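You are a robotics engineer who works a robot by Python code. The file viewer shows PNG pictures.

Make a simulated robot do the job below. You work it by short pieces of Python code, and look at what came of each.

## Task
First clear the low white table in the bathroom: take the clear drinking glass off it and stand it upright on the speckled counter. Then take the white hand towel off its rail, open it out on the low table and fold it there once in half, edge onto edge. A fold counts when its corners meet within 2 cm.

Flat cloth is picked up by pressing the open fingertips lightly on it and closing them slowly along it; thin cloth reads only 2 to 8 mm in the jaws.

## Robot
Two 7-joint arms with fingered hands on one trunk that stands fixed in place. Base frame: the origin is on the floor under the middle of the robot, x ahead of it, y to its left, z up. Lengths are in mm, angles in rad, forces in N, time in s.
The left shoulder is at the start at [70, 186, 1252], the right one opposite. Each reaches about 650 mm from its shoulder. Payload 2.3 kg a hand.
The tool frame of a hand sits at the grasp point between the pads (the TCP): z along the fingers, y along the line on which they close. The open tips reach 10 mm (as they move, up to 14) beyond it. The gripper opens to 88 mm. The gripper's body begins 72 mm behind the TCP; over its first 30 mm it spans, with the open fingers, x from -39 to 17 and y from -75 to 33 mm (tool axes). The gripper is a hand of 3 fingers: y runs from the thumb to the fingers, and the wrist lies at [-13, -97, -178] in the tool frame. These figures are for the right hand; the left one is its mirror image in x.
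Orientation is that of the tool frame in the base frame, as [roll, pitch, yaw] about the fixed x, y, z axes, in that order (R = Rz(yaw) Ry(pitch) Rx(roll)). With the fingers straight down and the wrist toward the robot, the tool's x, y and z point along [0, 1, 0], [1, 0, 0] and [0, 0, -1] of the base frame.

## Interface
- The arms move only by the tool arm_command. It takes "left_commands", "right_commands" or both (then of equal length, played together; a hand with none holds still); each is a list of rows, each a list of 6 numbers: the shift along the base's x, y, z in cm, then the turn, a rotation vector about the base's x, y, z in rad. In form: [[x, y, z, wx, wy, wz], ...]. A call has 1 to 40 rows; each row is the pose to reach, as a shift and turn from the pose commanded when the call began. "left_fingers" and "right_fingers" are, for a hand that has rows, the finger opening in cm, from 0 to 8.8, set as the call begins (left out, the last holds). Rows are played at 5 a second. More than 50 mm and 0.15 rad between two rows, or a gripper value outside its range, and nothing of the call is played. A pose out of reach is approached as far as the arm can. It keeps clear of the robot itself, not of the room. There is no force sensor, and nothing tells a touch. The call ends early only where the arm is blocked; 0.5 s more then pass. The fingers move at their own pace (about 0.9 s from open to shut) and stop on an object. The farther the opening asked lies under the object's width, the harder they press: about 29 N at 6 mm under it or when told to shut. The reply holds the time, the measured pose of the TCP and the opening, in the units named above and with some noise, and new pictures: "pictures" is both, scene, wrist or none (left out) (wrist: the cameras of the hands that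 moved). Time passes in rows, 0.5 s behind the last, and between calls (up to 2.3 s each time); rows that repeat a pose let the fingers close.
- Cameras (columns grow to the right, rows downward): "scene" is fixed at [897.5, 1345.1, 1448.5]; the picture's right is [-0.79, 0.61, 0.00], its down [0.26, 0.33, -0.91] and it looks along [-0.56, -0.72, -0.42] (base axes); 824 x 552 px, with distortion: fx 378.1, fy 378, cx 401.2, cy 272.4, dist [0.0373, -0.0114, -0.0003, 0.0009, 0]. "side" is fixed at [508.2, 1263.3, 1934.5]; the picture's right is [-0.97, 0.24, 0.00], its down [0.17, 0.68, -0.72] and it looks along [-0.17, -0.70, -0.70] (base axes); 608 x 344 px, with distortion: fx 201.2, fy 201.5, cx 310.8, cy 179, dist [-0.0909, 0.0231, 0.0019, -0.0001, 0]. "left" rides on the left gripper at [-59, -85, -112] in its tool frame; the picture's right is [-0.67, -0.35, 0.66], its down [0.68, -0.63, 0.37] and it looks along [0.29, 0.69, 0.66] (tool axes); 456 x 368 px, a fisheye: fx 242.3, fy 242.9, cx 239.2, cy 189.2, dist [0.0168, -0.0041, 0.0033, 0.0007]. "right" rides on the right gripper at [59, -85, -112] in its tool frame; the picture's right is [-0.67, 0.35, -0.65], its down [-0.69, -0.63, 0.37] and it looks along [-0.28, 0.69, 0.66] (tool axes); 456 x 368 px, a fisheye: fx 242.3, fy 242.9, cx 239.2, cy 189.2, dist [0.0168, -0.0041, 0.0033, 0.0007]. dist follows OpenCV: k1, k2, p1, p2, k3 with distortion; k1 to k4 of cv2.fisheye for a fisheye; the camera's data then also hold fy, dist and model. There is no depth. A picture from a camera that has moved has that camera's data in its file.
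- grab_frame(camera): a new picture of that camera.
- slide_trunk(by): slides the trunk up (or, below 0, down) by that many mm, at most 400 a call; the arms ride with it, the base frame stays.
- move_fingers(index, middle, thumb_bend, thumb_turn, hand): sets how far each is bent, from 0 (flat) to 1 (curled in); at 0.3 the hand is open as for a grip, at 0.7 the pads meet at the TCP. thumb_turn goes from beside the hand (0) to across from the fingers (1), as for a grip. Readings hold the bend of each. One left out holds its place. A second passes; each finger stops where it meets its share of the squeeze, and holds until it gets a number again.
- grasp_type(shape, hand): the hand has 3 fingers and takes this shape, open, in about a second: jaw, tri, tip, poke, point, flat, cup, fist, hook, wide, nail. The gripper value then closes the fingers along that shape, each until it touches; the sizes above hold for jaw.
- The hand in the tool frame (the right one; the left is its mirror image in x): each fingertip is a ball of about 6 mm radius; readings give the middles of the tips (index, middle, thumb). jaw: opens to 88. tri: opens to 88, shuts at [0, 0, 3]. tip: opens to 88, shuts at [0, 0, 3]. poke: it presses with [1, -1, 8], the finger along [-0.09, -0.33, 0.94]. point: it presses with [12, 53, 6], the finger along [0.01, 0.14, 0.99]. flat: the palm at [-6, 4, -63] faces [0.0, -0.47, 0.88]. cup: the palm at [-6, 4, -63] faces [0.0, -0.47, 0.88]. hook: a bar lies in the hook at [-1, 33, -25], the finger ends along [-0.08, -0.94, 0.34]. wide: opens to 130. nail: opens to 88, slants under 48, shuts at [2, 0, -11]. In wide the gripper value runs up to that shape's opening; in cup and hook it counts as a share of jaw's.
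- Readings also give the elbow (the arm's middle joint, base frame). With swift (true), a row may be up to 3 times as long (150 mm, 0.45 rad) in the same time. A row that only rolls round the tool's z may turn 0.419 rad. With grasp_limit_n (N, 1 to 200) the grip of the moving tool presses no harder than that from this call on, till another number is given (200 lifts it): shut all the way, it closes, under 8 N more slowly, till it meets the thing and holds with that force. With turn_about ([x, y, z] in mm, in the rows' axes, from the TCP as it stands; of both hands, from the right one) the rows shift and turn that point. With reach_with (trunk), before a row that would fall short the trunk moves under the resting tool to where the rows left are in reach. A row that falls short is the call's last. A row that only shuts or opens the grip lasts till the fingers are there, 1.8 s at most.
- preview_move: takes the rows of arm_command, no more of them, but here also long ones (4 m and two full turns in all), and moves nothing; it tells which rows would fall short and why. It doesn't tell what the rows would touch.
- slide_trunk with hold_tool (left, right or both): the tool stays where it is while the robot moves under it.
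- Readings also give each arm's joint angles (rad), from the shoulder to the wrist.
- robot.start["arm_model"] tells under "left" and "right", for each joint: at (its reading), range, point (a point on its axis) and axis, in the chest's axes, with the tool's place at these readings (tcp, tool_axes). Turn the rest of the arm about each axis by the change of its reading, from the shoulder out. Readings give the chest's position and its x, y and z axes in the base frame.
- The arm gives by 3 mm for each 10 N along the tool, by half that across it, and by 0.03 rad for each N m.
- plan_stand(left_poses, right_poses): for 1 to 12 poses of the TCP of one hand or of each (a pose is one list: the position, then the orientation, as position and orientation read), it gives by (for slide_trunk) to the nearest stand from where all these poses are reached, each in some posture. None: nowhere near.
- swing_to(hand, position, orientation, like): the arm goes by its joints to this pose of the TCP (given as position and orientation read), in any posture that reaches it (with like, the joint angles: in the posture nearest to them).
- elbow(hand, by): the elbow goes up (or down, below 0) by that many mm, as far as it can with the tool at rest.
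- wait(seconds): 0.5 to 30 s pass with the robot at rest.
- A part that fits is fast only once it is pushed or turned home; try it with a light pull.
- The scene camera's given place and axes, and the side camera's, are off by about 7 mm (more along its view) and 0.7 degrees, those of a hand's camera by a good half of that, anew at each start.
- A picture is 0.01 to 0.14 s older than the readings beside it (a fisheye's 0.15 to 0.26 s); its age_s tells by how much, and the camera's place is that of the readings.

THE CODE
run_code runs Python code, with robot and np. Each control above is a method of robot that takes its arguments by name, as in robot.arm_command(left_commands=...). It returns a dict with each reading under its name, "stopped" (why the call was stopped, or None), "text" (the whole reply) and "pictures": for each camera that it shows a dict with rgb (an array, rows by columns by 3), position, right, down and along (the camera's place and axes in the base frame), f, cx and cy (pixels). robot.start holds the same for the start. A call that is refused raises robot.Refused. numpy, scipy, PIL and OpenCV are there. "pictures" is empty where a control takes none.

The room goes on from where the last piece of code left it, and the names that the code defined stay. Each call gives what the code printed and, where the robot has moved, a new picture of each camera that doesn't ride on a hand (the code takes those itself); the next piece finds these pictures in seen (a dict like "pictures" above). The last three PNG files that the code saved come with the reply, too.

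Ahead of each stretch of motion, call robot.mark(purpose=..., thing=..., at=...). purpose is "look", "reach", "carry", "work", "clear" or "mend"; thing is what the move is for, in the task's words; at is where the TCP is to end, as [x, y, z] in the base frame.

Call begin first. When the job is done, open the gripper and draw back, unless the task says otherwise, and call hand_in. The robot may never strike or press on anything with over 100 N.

Request:
begin()

```text
The code runs in /workdir/runs/start0.
t: 0.0
left_position: [315.3, 189.7, 1475.6]
left_orientation: [-3.141, -0.001, 1.57]
left_gripper_width: 87.7
left_shape: jaw
left_bend: [0.3, 0.3, 0.3, 0.97]
left_fingertips: [[-4.7, 49.3, 1.9], [8.7, 50.3, 2.9], [0.6, -49.7, 0.8]]
left_joint angles: [2.958, 0.346, 1.093, 0.726, -0.969, -1.963, 0.332]
left_elbow: [120.6, 244.5, 1467.5]
right_position: [322.3, -65.2, 1454.1]
right_orientation: [3.142, 0.002, 1.569]
right_gripper_width: 87.3
right_shape: jaw
right_bend: [0.3, 0.3, 0.3, 0.97]
right_fingertips: [[5.1, 49.0, 2.1], [-9.2, 50.1, 2.8], [0.2, -49.8, 1.0]]
right_joint angles: [2.896, 0.11, 1.229, 0.81, -0.913, -1.861, 0.679]
right_elbow: [135.4, -188.3, 1473.0]
trunk travel left (down, up): [-810.0, 30.0]
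chest position: [3.9, 1.0, 1251.1]
chest axes: [[1.0, 0.0002, -0.0028], [-0.0002, 1.0, -0.0008], [0.0028, 0.0008, 1.0]]
at 0 s; pictures: scene, side
```

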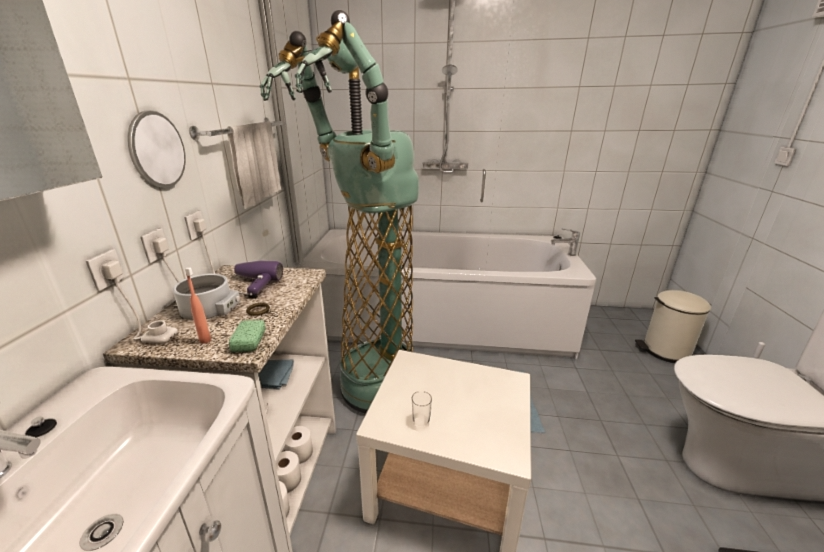

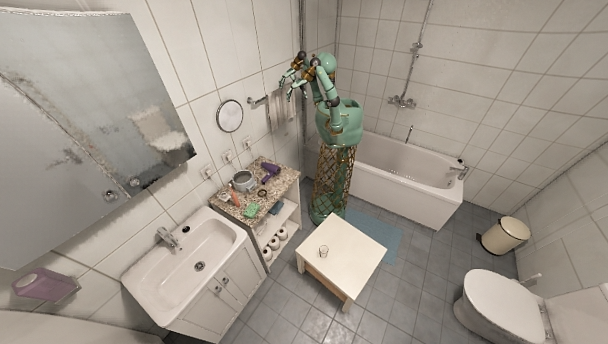

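```python
import numpy as np, cv2, json
from PIL import Image
print(robot.start.keys())
for k,v in robot.start.items():
    if k not in ('pictures','text'): print(k, v)
for k,p in robot.start['pictures'].items():
    print(k, {a:(b if a!='rgb' else b.shape) for a,b in p.items()})
fr={}
for c in ['scene','side','left','right']:
    r=robot.grab_frame(camera=c)
    print(r.keys())
    fr[c]=r['pictures'][c]
    print(c,{a:(b if a!='rgb' else b.shape) for a,b in fr[c].items()})
def up(im,s): return cv2.resize(im,None,fx=s,fy=s,interpolation=cv2.INTER_CUBIC)
Image.fromarray(up(fr['scene']['rgb'],2)).save('a.png')
Image.fromarray(up(np.hstack([fr['left']['rgb'],fr['right']['rgb']]),2)).save('b.png')
Image.fromarray(up(fr['side']['rgb'],3)).save('c.png')
```

```text
dict_keys(['stopped', 'text', 't', 'left_position', 'left_orientation', 'left_gripper_width', 'left_shape', 'left_bend', 'left_fingertips', 'left_joint angles', 'left_elbow', 'right_position', 'right_orientation', 'right_gripper_width', 'right_shape', 'right_bend', 'right_fingertips', 'right_joint angles', 'right_elbow', 'trunk travel left (down, up)', 'chest position', 'chest axes', 'pictures', 'arm_model'])
stopped None
t 0.0
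left_position [315.3, 189.7, 1475.6]
left_orientation [-3.141, -0.001, 1.57]
left_gripper_width 87.7
left_shape jaw
left_bend [0.3, 0.3, 0.3, 0.97]
left_fingertips [[-4.7, 49.3, 1.9], [8.7, 50.3, 2.9], [0.6, -49.7, 0.8]]
left_joint angles [2.958, 0.346, 1.093, 0.726, -0.969, -1.963, 0.332]
left_elbow [120.6, 244.5, 1467.5]
right_position [322.3, -65.2, 1454.1]
right_orientation [3.142, 0.002, 1.569]
right_gripper_width 87.3
right_shape jaw
right_bend [0.3, 0.3, 0.3, 0.97]
right_fingertips [[5.1, 49.0, 2.1], [-9.2, 50.1, 2.8], [0.2, -49.8, 1.0]]
right_joint angles [2.896, 0.11, 1.229, 0.81, -0.913, -1.861, 0.679]
right_elbow [135.4, -188.3, 1473.0]
trunk travel left (down, up) [-810.0, 30.0]
chest position [3.9, 1.0, 1251.1]
chest axes [[1.0, 0.0002, -0.0028], [-0.0002, 1.0, -0.0008], [0.0028, 0.0008, 1.0]]
arm_model {'left': {'at': [2.95833, 0.34523, 1.09205, 0.72553, -0.96848, -1.96297, 0.33179], 'range': [[-1.15192, 2.96706], [-0.40143, 2.56563], [-2.56563, 2.56563], [0.03491, 2.51327], [-2.86234, 2.86234], [-2.00713, 2.00713], [-3.00197, 3.00197]], 'point': [[66.5, 131.2, 0.0], [66.5, 184.9, 0.0], [78.1, 208.1, 63.6], [116.8, 243.0, 216.8], [142.0, 242.1, 283.6], [208.5, 198.8, 403.3], [241.8, 198.8, 359.6]], 'axis': [[0.0, -1.0, -0.0008], [-0.9837, -0.0001, 0.1796], [-0.169, -0.3377, -0.926], [0.8452, 0.4337, -0.3124], [-0.4629, 0.3017, -0.8335], [-0.2587, -0.9453, -0.1985], [-0.6066, -0.001, 0.795]], 'slides': [False, False, False, False, False, False, False], 'tcp': [306.4, 186.3, 226.1], 'tool_axes': [[-0.0004, 1.0, 0.001], [1.0, 0.0004, 0.006], [0.006, 0.001, -1.0]]}, 'right': {'at': [2.89515, 0.10978, 1.22784, 0.80948, -0.91193, -1.86087, 0.67911], 'range': [[-1.15192, 2.96706], [-0.40143, 2.56563], [-2.56563, 2.56563], [0.03491, 2.51327], [-2.86234, 2.86234], [-2.00713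, 2.00713], [-3.00197, 3.00197]], 'point': [[66.5, -133.2, -0.2], [66.5, -186.9, -0.2], [83.0, -194.5, 66.0], [129.5, -190.6, 220.9], [156.2, -166.7, 282.6], [216.5, -80.3, 380.2], [249.8, -80.3, 336.5]], 'axis': [[0.0, -1.0, -0.0008], [0.9705, 0.0002, -0.2412], [0.2398, -0.1104, 0.9645], [-0.9051, 0.334, 0.2632], [0.4197, 0.6016, 0.6797], [0.4998, -0.7782, 0.3802], [0.6061, 0.0006, -0.7954]], 'slides': [False, False, False, False, False, False, False], 'tcp': [314.3, -67.5, 202.9], 'tool_axes': [[-0.0002, 1.0, 0.0006], [1.0, 0.0002, 0.0053], [0.0053, 0.0006, -1.0]]}}
scene {'position': array([ 897.5, 1345.1, 1448.5]), 'right': array([-0.7889,  0.6146,  0.    ]), 'down': array([ 0.2559,  0.3285, -0.9092]), 'along': array([-0.5588, -0.7172, -0.4164]), 'f': 378.1, 'cx': 401.2, 'cy': 272.4, 'fy': 378.0, 'dist': array([ 0.0373, -0.0114, -0.0003,  0.0009,  0.    ]), 'model': 'radial', 'age_s': 0.051, 'rgb': (552, 824, 3)}
right {'position': array([ 235.6,   -6.8, 1566.8]), 'right': array([ 0.35  , -0.6692,  0.6554]), 'down': array([-0.6294, -0.6862, -0.3645]), 'along': array([ 0.6938, -0.2851, -0.6614]), 'f': 242.3, 'cx': 239.2, 'cy': 189.2, 'fy': 242.9, 'dist': array([ 0.0168, -0.0041,  0.0033,  0.0007]), 'model': 'fisheye', 'age_s': 0.174, 'rgb': (368, 456, 3)}
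left {'position': array([ 229.5,  128.5, 1590.4]), 'right': array([-0.3471, -0.6706, -0.6556]), 'down': array([-0.6294,  0.6847, -0.3672]), 'along': array([ 0.6952,  0.2851, -0.6598]), 'f': 242.3, 'cx': 239.2, 'cy': 189.2, 'fy': 242.9, 'dist': array([ 0.0168, -0.0041,  0.0033,  0.0007]), 'model': 'fisheye', 'age_s': 0.193, 'rgb': (368, 456, 3)}
side {'position': array([ 508.2, 1263.3, 1934.5]), 'right': array([-0.9699,  0.2433,  0.    ]), 'down': array([ 0.1697,  0.6763, -0.7168]), 'along': array([-0.1744, -0.6953, -0.6973]), 'f': 201.2, 'cx': 310.8, 'cy': 179.0, 'fy': 201.5, 'dist': array([-0.0909,  0.0231,  0.0019, -0.0001,  0.    ]), 'model': 'radial', 'age_s': 0.051, 'rgb': (344, 608, 3)}
dict_keys(['stopped', 'text', 'taken', 'pictures'])
scene {'position': array([ 897.5, 1345.1, 1448.5]), 'right': array([-0.7889,  0.6146,  0.    ]), 'down': array([ 0.2559,  0.3285, -0.9092]), 'along': array([-0.5588, -0.7172, -0.4164]), 'f': 378.1, 'cx': 401.2, 'cy': 272.4, 'fy': 378.0, 'dist': array([ 0.0373, -0.0114, -0.0003,  0.0009,  0.    ]), 'model': 'radial', 'age_s': 0.051, 'rgb': (552, 824, 3)}
dict_keys(['stopped', 'text', 'taken', 'pictures'])
side {'position': array([ 508.2, 1263.3, 1934.5]), 'right': array([-0.9699,  0.2433,  0.    ]), 'down': array([ 0.1697,  0.6763, -0.7168]), 'along': array([-0.1744, -0.6953, -0.6973]), 'f': 201.2, 'cx': 310.8, 'cy': 179.0, 'fy': 201.5, 'dist': array([-0.0909,  0.0231,  0.0019, -0.0001,  0.    ]), 'model': 'radial', 'age_s': 0.051, 'rgb': (344, 608, 3)}
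dict_keys(['stopped', 'text', 'taken', 'pictures'])
left {'position': array([ 229.5,  128.5, 1590.4]), 'right': array([-0.3471, -0.6706, -0.6556]), 'down': array([-0.6294,  0.6847, -0.3672]), 'along': array([ 0.6952,  0.2851, -0.6598]), 'f': 242.3, 'cx': 239.2, 'cy': 189.2, 'fy': 242.9, 'dist': array([ 0.0168, -0.0041,  0.0033,  0.0007]), 'model': 'fisheye', 'age_s': 0.193, 'rgb': (368, 456, 3)}
dict_keys(['stopped', 'text', 'taken', 'pictures'])
right {'position': array([ 235.6,   -6.8, 1566.8]), 'right': array([ 0.35  , -0.6692,  0.6554]), 'down': array([-0.6294, -0.6862, -0.3645]), 'along': array([ 0.6938, -0.2851, -0.6614]), 'f': 242.3, 'cx': 239.2, 'cy': 189.2, 'fy': 242.9, 'dist': array([ 0.0168, -0.0041,  0.0033,  0.0007]), 'model': 'fisheye', 'age_s': 0.174, 'rgb': (368, 456, 3)}
at 0 s; pictures: a.png, b.png, c.png
```

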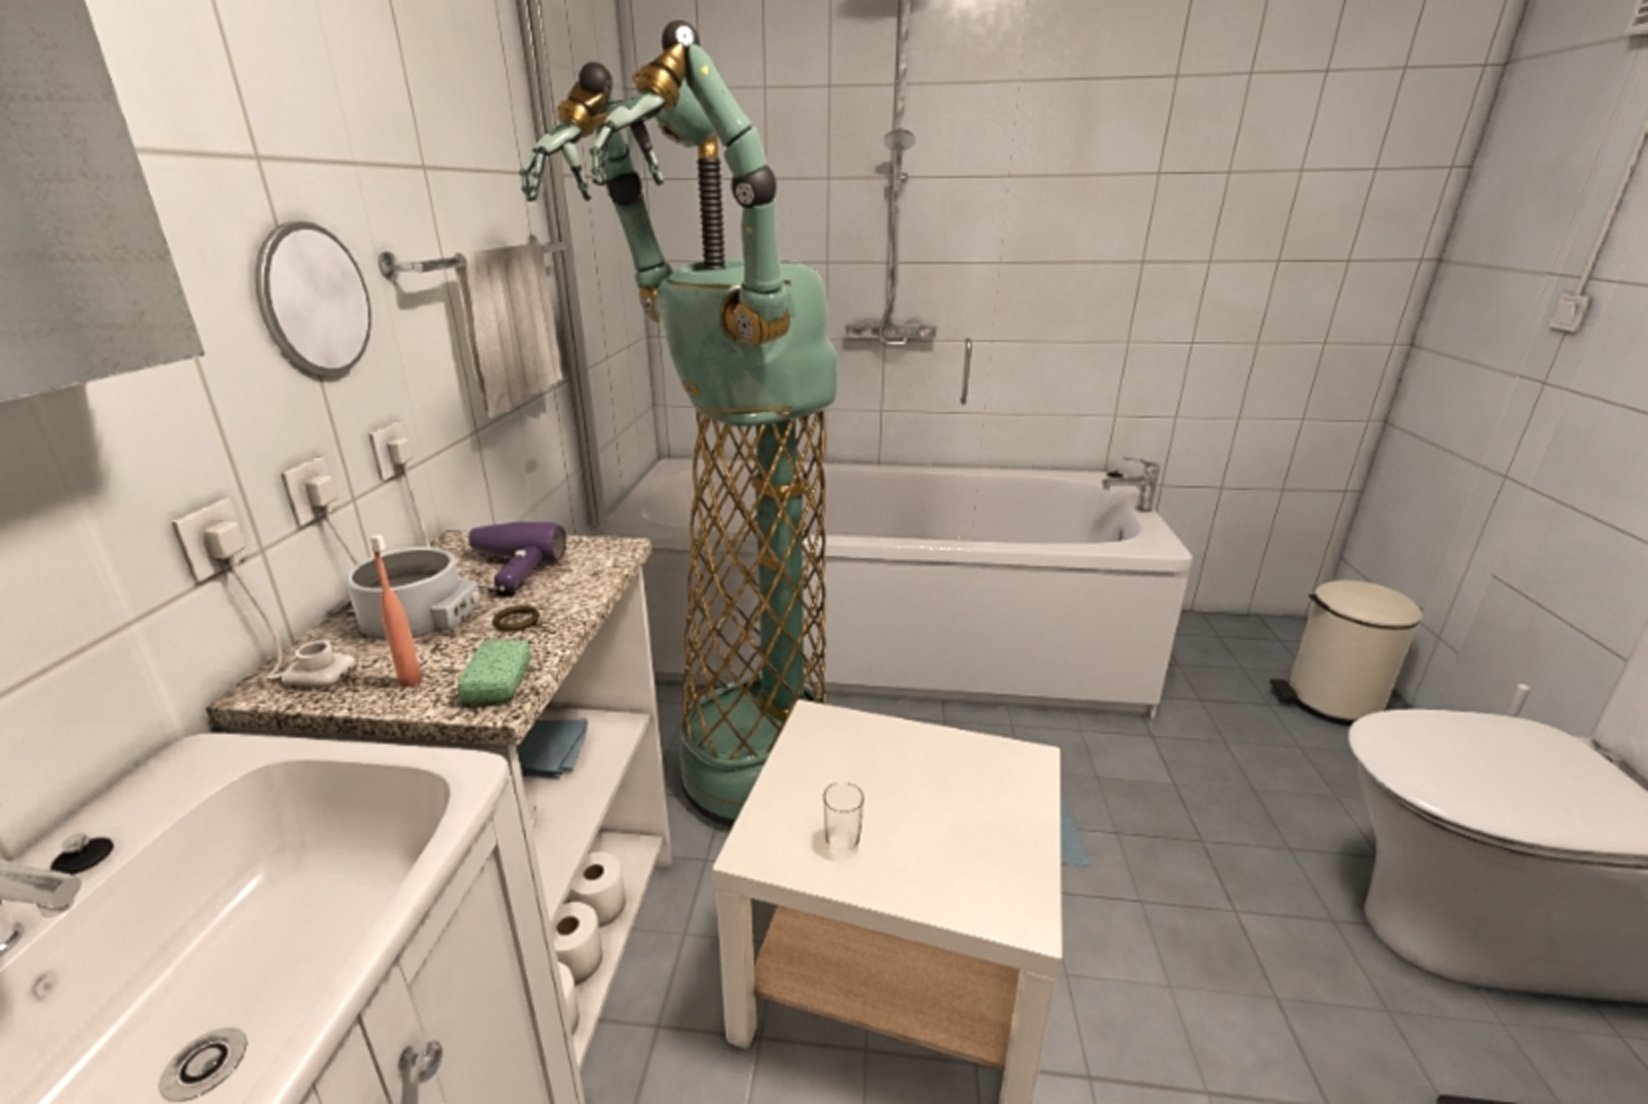

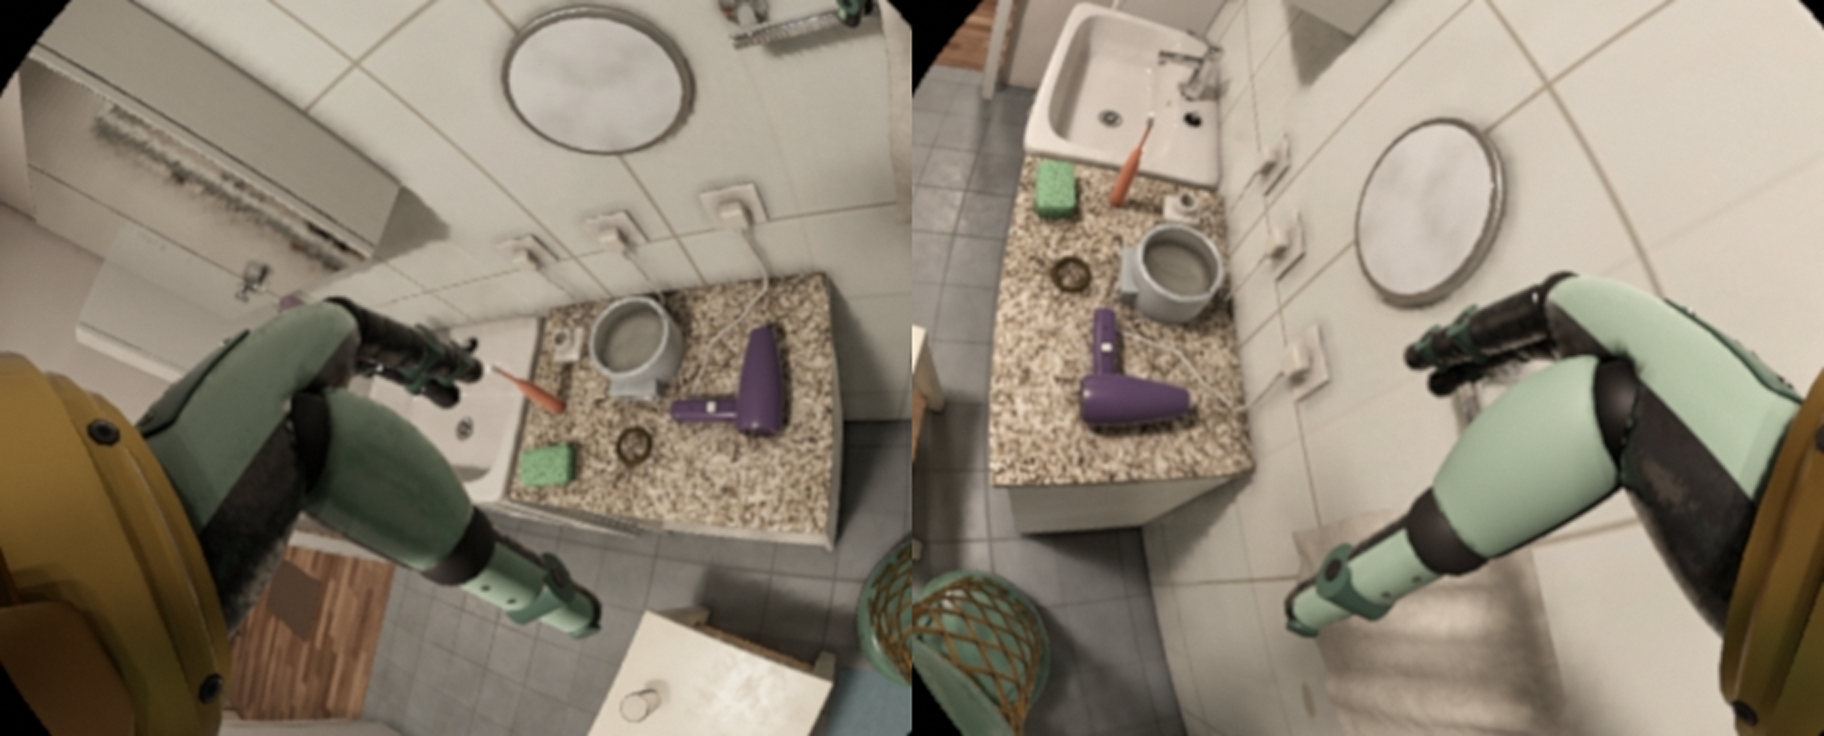

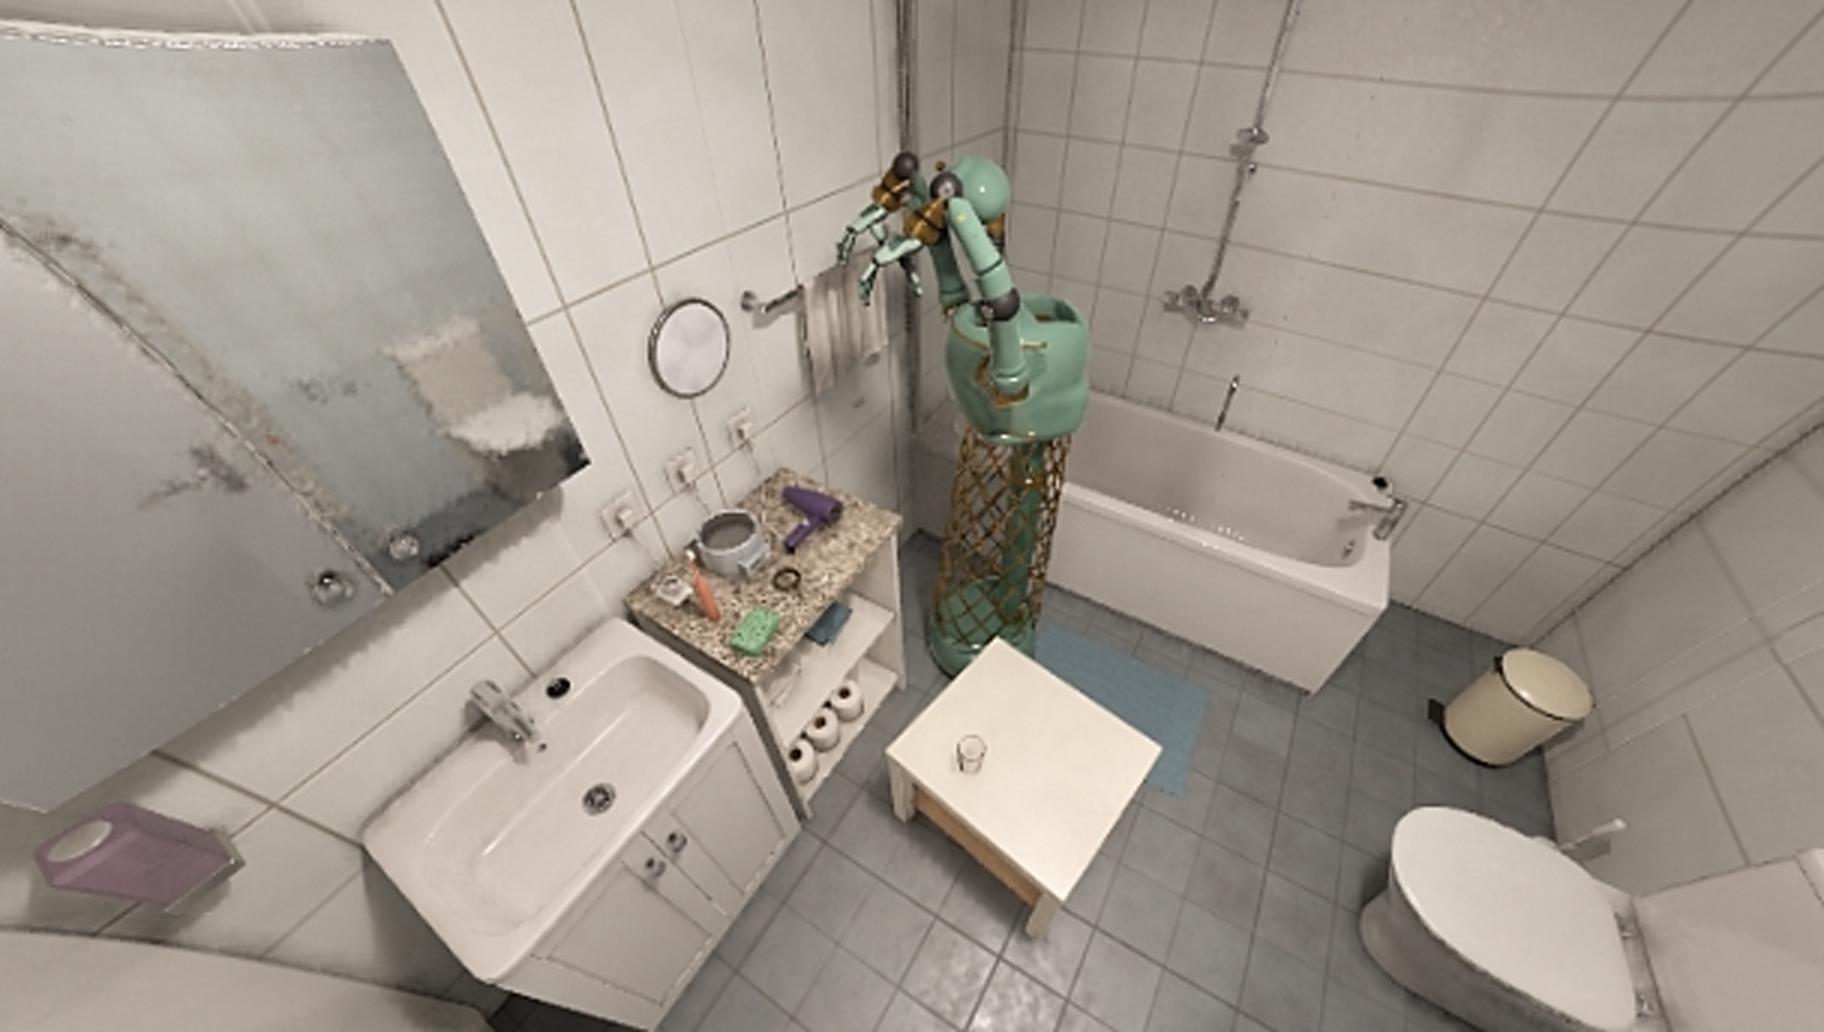

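```python
from scipy.spatial.transform import Rotation as Rot
from scipy.optimize import least_squares
def camR(p):
    R=np.array([p['right'],p['down'],p['along']],float).T
    u,s,vt=np.linalg.svd(R); return u@vt
def Kof(p): return np.array([[p['f'],0,p['cx']],[0,p.get('fy',p['f']),p['cy']],[0,0,1.]])
def ray(p,uv):
    uv=np.array(uv,float).reshape(-1,1,2)
    if p['model']=='fisheye':
        x=(uv[:,0,0]-p['cx'])/p['f']; y=(uv[:,0,1]-p['cy'])/p['fy']
        rd=np.hypot(x,y); th=rd.copy(); k=p['dist']
        for _ in range(20):
            f=th*(1+k[0]*th**2+k[1]*th**4+k[2]*th**6+k[3]*th**8)-rd
            df=1+3*k[0]*th**2+5*k[1]*th**4+7*k[2]*th**6+9*k[3]*th**8
            th-=f/df
        s=np.sin(th)/np.maximum(rd,1e-9)
        d=np.stack([x*s,y*s,np.cos(th)],1)
    else:
        n=cv2.undistortPointsIter(uv,Kof(p),np.array(p['dist'],float),None,None,(cv2.TERM_CRITERIA_COUNT|cv2.TERM_CRITERIA_EPS,100,1e-9))[:,0]
        d=np.c_[n,np.ones(len(n))]
    d=d@camR(p).T
    d/=np.linalg.norm(d,axis=1,keepdims=True)
    return d[0] if len(d)==1 else d
def proj(p,X):
    X=np.array(X,float).reshape(-1,3)
    c=(X-p['position'])@camR(p)
    if p['model']=='fisheye':
        r=np.hypot(c[:,0],c[:,1]); th=np.arctan2(r,c[:,2]); k=p['dist']
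        td=th*(1+k[0]*th**2+k[1]*th**4+k[2]*th**6+k[3]*th**8)
        uv=np.stack([p['f']*td*c[:,0]/np.maximum(r,1e-9)+p['cx'],p['fy']*td*c[:,1]/np.maximum(r,1e-9)+p['cy']],1)
    else:
        uv=cv2.projectPoints(c.reshape(-1,1,3),np.zeros(3),np.zeros(3),Kof(p),np.array(p['dist'],float))[0][:,0]
    return uv[0] if len(uv)==1 else uv
def onz(p,uv,z):
    d=ray(p,uv); t=(z-p['position'][2])/d[...,2]
    return p['position']+d*np.asarray(t)[...,None]
def tri(obs):
    A=np.zeros((3,3));b=np.zeros(3)
    for p,uv in obs:
        d=ray(p,uv);M=np.eye(3)-np.outer(d,d);A+=M;b+=M@p['position']
    X=np.linalg.solve(A,b)
    return X,[np.round(proj(p,X)-np.array(uv),1) for p,uv in obs]
def crop(p,x0,y0,x1,y1,s,grid=10,gamma=1.0,im=None):
    im=(p['rgb'] if im is None else im)[y0:y1,x0:x1]
    o=cv2.resize(im,None,fx=s,fy=s,interpolation=cv2.INTER_CUBIC).copy()
    if gamma!=1: o=(255*(o/255.)**gamma).astype(np.uint8)
    if grid:
        for x in range((x0//grid+1)*grid,x1,grid):
            X=int((x-x0+0.5)*s); cv2.line(o,(X,0),(X,8),(255,0,0),1)
            if (x//grid)%2==0: cv2.putText(o,str(x),(X-12,22),0,0.4,(255,0,0),1)
        for y in range((y0//grid+1)*grid,y1,grid):
            Y=int((y-y0+0.5)*s); cv2.line(o,(0,Y),(8,Y),(255,0,0),1)
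            if (y//grid)%2==0: cv2.putText(o,str(y),(10,Y+4),0,0.4,(255,0,0),1)
    return o
def avg(c,n=6):
    ps=[robot.grab_frame(camera=c)['pictures'][c] for _ in range(n)]
    p=dict(ps[-1]); p['rgb']=np.clip(np.mean([q['rgb'].astype(float) for q in ps],0)+0.5,0,255).astype(np.uint8); return p
def save(n,im): Image.fromarray(im).save(n)
np.set_printoptions(precision=1,suppress=True,linewidth=160)
F0={c:avg(c) for c in ['scene','side','left','right']}
save('a.png',crop(F0['scene'],340,335,550,552,5))
save('b.png',crop(F0['scene'],175,100,305,230,8))
save('c.png',crop(F0['side'],195,70,400,320,5))
```

```text
at 0 s; pictures: a.png, b.png, c.png
```

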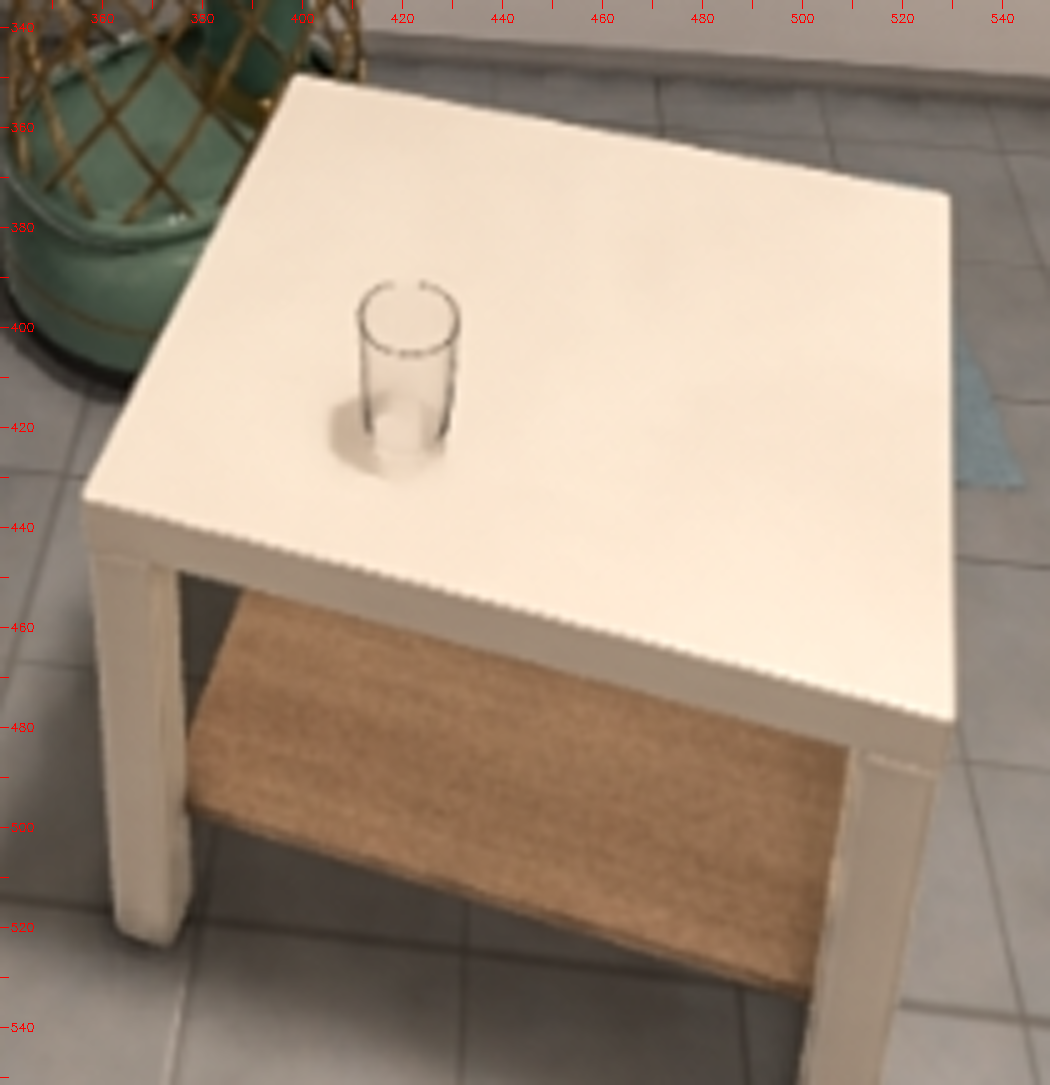

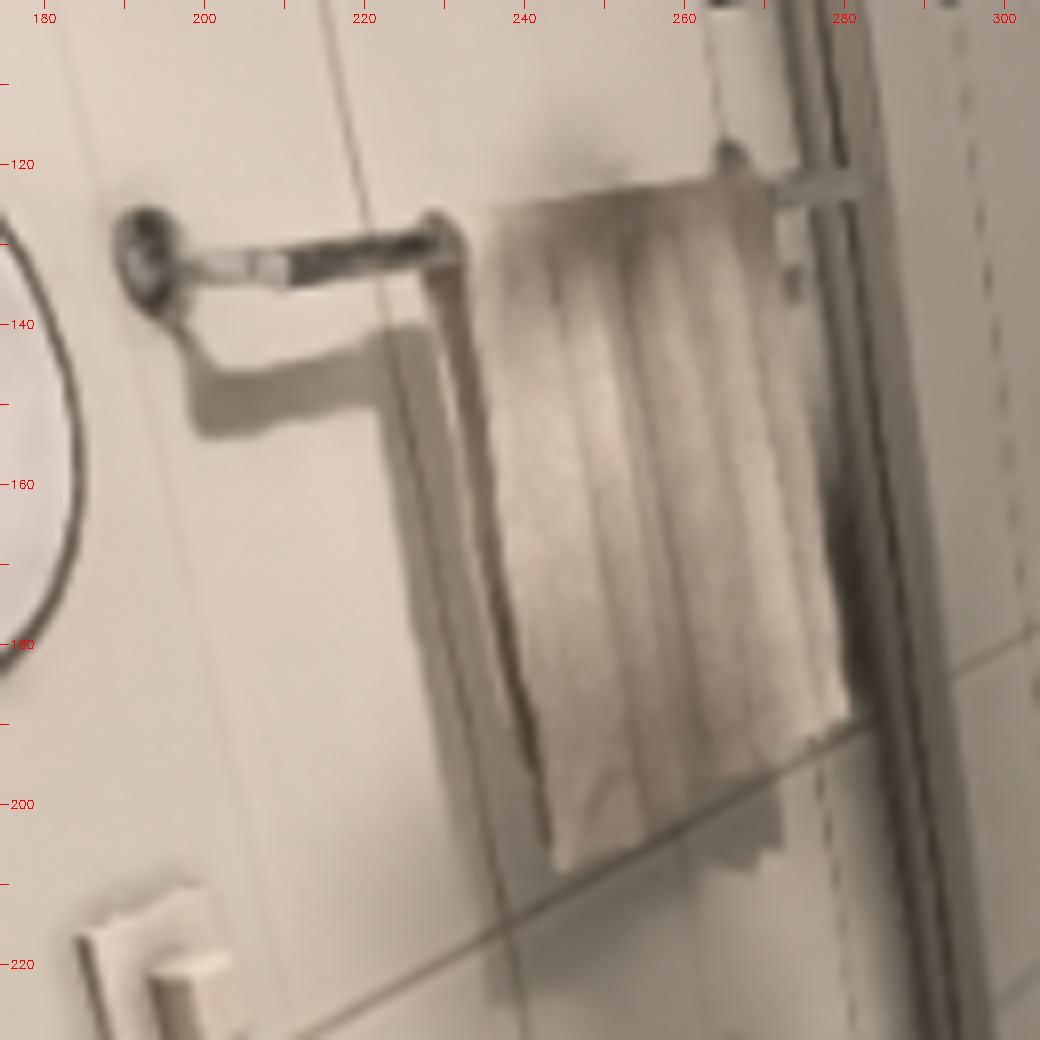

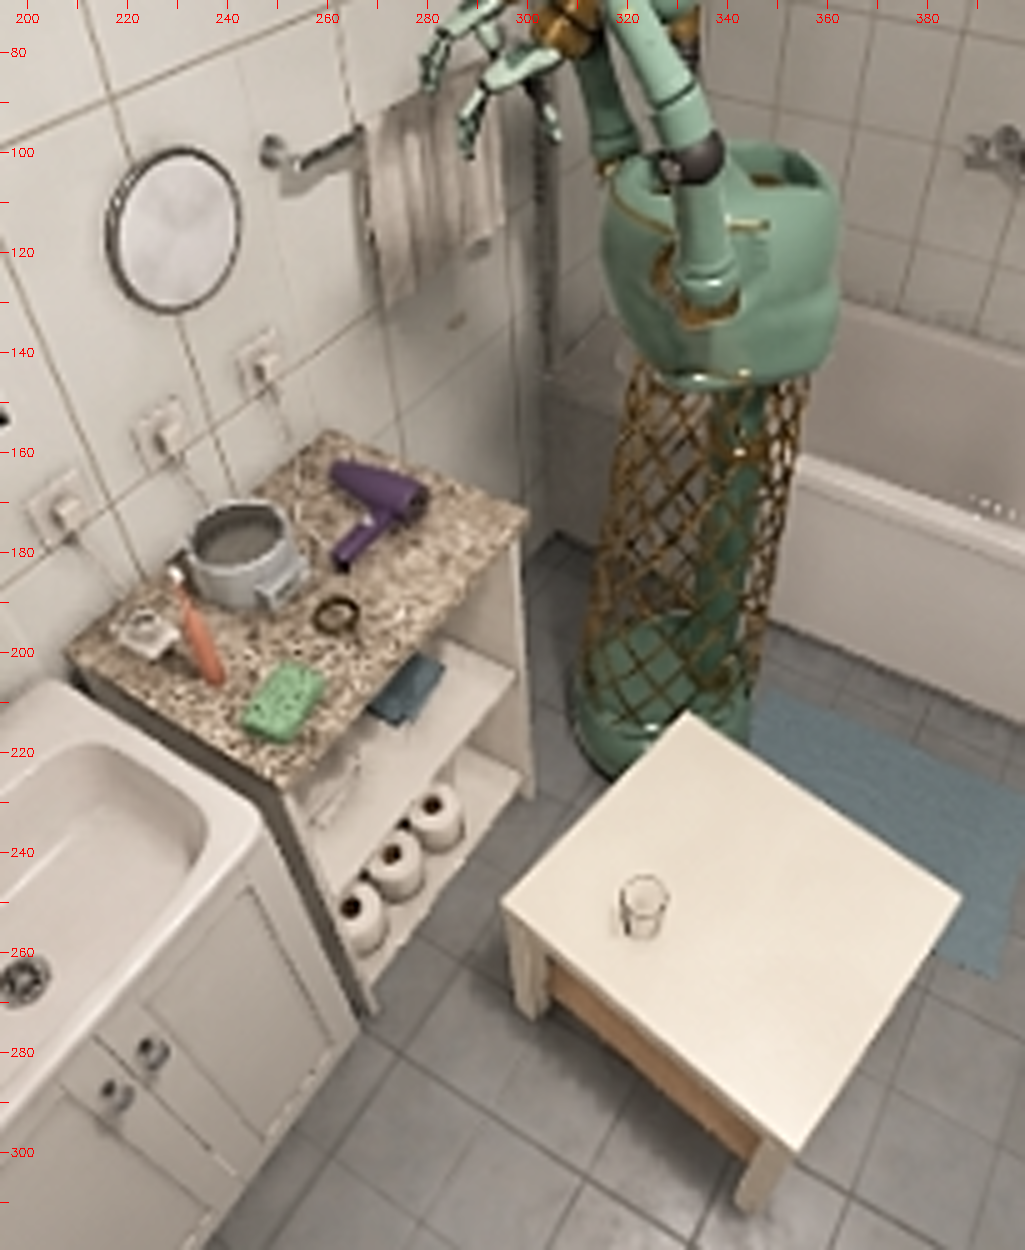

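```python
save('a.png',crop(F0['scene'],95,235,345,385,6))
save('b.png',crop(F0['left'],220,0,456,368,4))
save('c.png',crop(F0['right'],0,0,400,368,3))
```

```text
at 0 s; pictures: a.png, b.png, c.png
```

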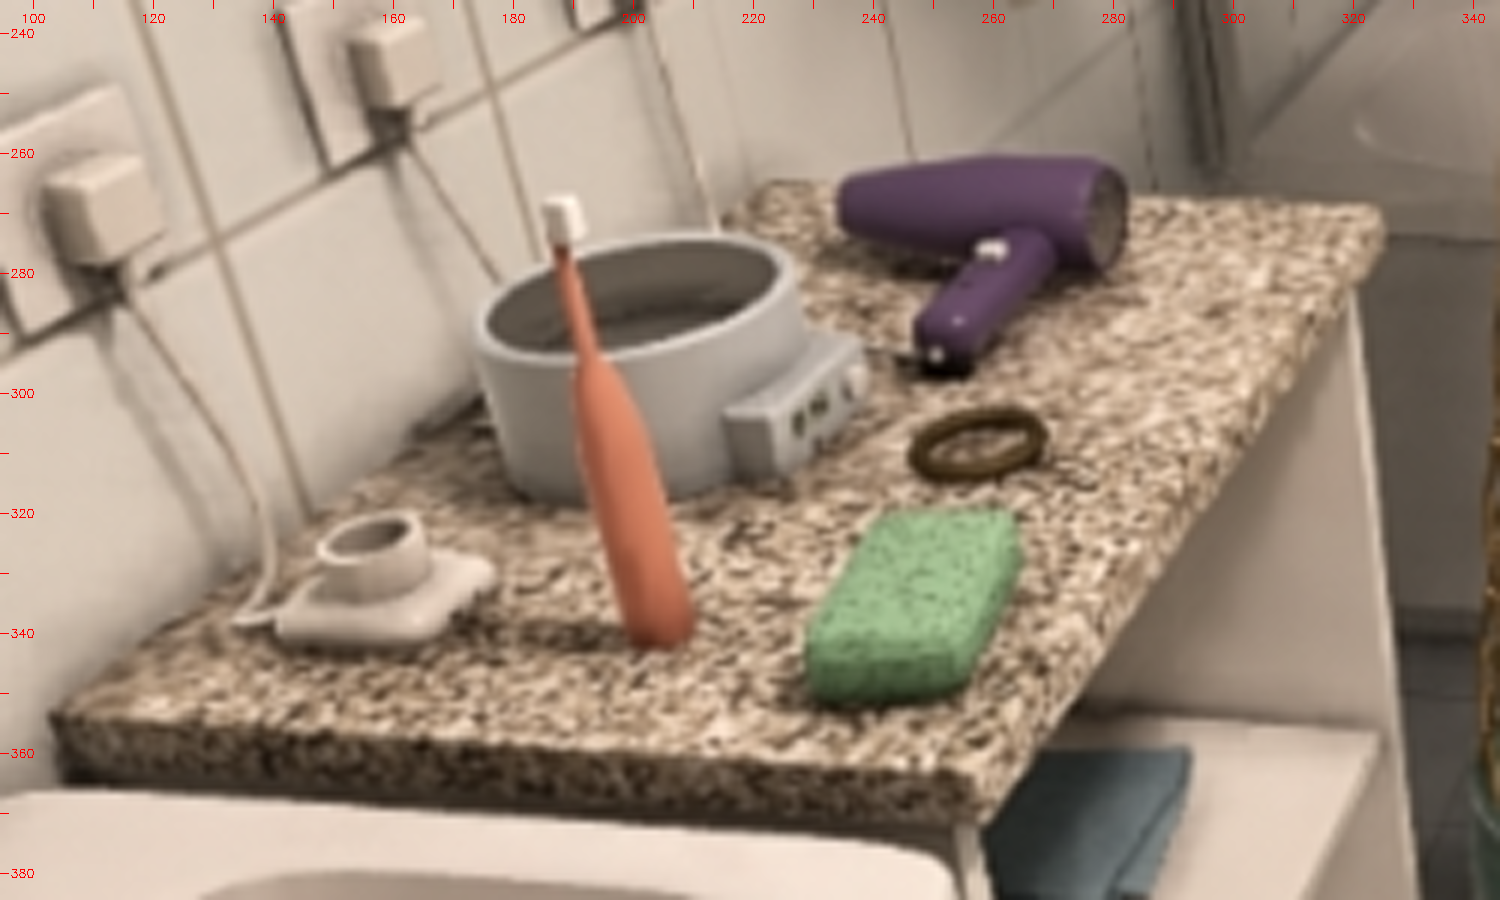

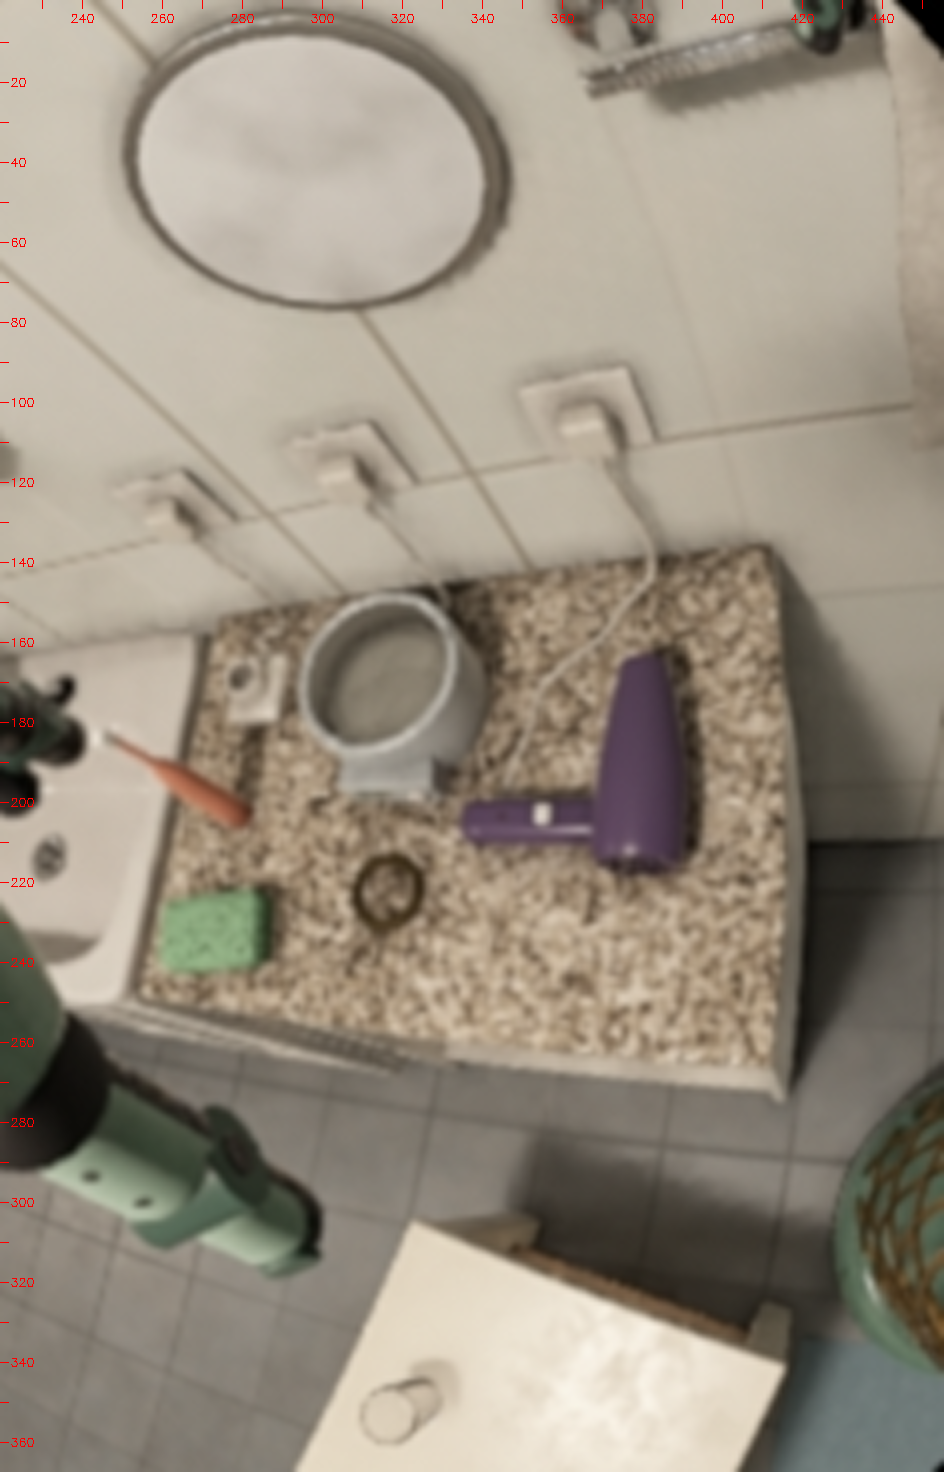

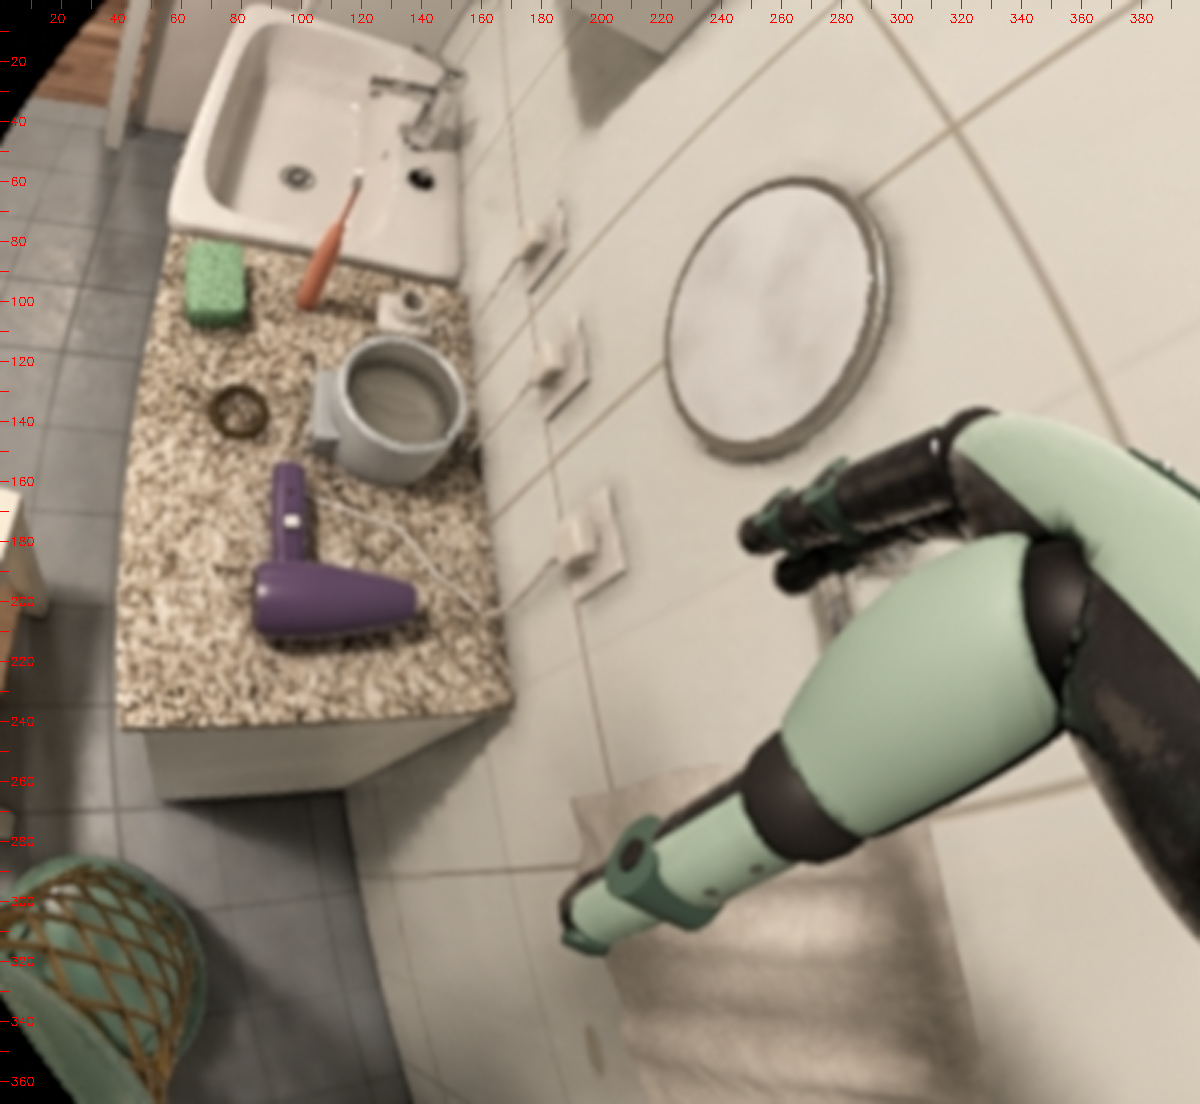

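```python
S,D,L,Rr=F0['scene'],F0['side'],F0['left'],F0['right']
pts={
'tA':{'scene':(356.1,433.3),'side':(294.7,249.9),'left':(323,304.5),'right':(6.2,163.8)},
'tB':{'scene':(398.7,349.1),'side':(331.9,211.7),'left':(416,340.8)},
'tC':{'scene':(529.7,373.5),'side':(387.1,249.3)},
'tD':{'scene':(530.5,478.7),'side':(353.9,299.9)},
'rim':{'scene':(421.3,398.1),'side':(323.3,248.9),'left':(316.8,353.3)},
'cP':{'scene':(324.8,268.7),'side':(300.3,171.7),'left':(413.3,266.5),'right':(39.5,241.8)},
'cQ':{'scene':(221.5,264.7),'side':(259.7,155.1),'left':(411.5,135.8),'right':(170.8,233.5)},
'cR':{'scene':(102.8,353.2),'side':(207.7,199.9)},
'cS':{'scene':(257,363.7),'left':(253.8,247.5),'right':(55.5,77.8)},
'btn':{'scene':(259.8,276),'side':(267.9,173.5),'left':(355,203),'right':(96.5,172.8)},
'ring':{'scene':(257.5,308.3),'side':(261.7,192.5),'left':(316.5,222.5),'right':(79.2,136.5)},
'brush':{'scene':(188.2,270.8),'side':(229.7,184.5),'left':(243.8,183.8),'right':(118.8,58.5)},
'drain':{'scene':(101.5,532),'side':(199.2,266.2),'left':(231.8,213.8),'right':(98.5,58.5)},
'twl_bl':{'scene':(244.2,208.3),'side':(272,131),'right':(190,266),'left':(448.5,111.5)},
'twl_br':{'scene':(281,189),'side':(295.5,114)},
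'railend':{'scene':(209,133),'side':(253.5,103),'left':(366,20.5)},
'mount':{'scene':(192.3,132),'side':(248.5,99.7)},
}
for k,o in pts.items():
    X,e=tri([(F0[c],uv) for c,uv in o.items()]); print(k,X,e)
save('a.png',crop(F0['scene'],250,0,420,130,8))
save('b.png',crop(F0['side'],235,40,345,140,10))
```

```text
tA [454.6 533.5 459.3] [array([-0.6, -1.8]), array([-0.1,  0.7]), array([-1.1,  1.4]), array([1.3, 1.3])]
tB [ 65.  258.  459.3] [array([-0.1, -1.5]), array([-0.5,  1. ]), array([0.9, 0.5])]
tC [-259.   699.6  443.3] [array([0.1, 0. ]), array([-0., -0.])]
tD [136.8 974.4 444.4] [array([-0.5, -0.3]), array([0.1, 0.2])]
rim [257.4 625.6 559.5] [array([-0.9, -1.2]), array([-0.4,  0.8]), array([0.5, 0.9])]
cP [301.8 104.7 858.7] [array([ 1. , -2.4]), array([0.2, 1.3]), array([-0.9, -0.9]), array([2. , 1.2])]
cQ [ 601.6 -184.5  857.2] [array([ 1.5, -2.6]), array([0.3, 2. ]), array([-1.4, -1.3]), array([2.5, 1.2])]
cR [1010.1  188.9  826.5] [array([-1.5, -0.4]), array([0.4, 0.2])]
cS [710.4 521.3 850.1] [array([-0.2, -0.5]), array([-0.6,  2.3]), array([2.1, 0.6])]
btn [552.2 117.4 905. ] [array([ 0.6, -2.9]), array([0.2, 1.6]), array([-0.8, -0.1]), array([2. , 1.4])]
ring [615.4 256.9 862.5] [array([ 0.4, -2.8]), array([0.2, 1.4]), array([-0.9,  0.1]), array([1.7, 1.4])]
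brush [ 782.9  334.  1065.1] [array([-0.5, -3.6]), array([0. , 1.4]), array([-0.2,  0.9]), array([1.1, 1.3])]
drain [1064.8  628.1  705.2] [array([-3.8, -3.5]), array([0. , 0.8]), array([-0.8,  1.6]), array([0.6, 1.5])]
twl_bl [ 467.3 -220.3 1055. ] [array([ 1.9, -2.3]), array([0. , 2.1]), array([3.1, 0.8]), array([-0.9, -2.1])]
twl_br [ 204.3 -536.7 1037.8] [array([-1.2, -0.7]), array([0.5, 0.4])]
railend [ 565.9 -141.1 1344.6] [array([-0.4, -2.1]), array([0.4, 2. ]), array([-0.1, -4. ])]
mount [ 598.4 -256.4 1338. ] [array([-1.5, -0.9]), array([0.6, 0.4])]
at 0 s; pictures: a.png, b.png
```

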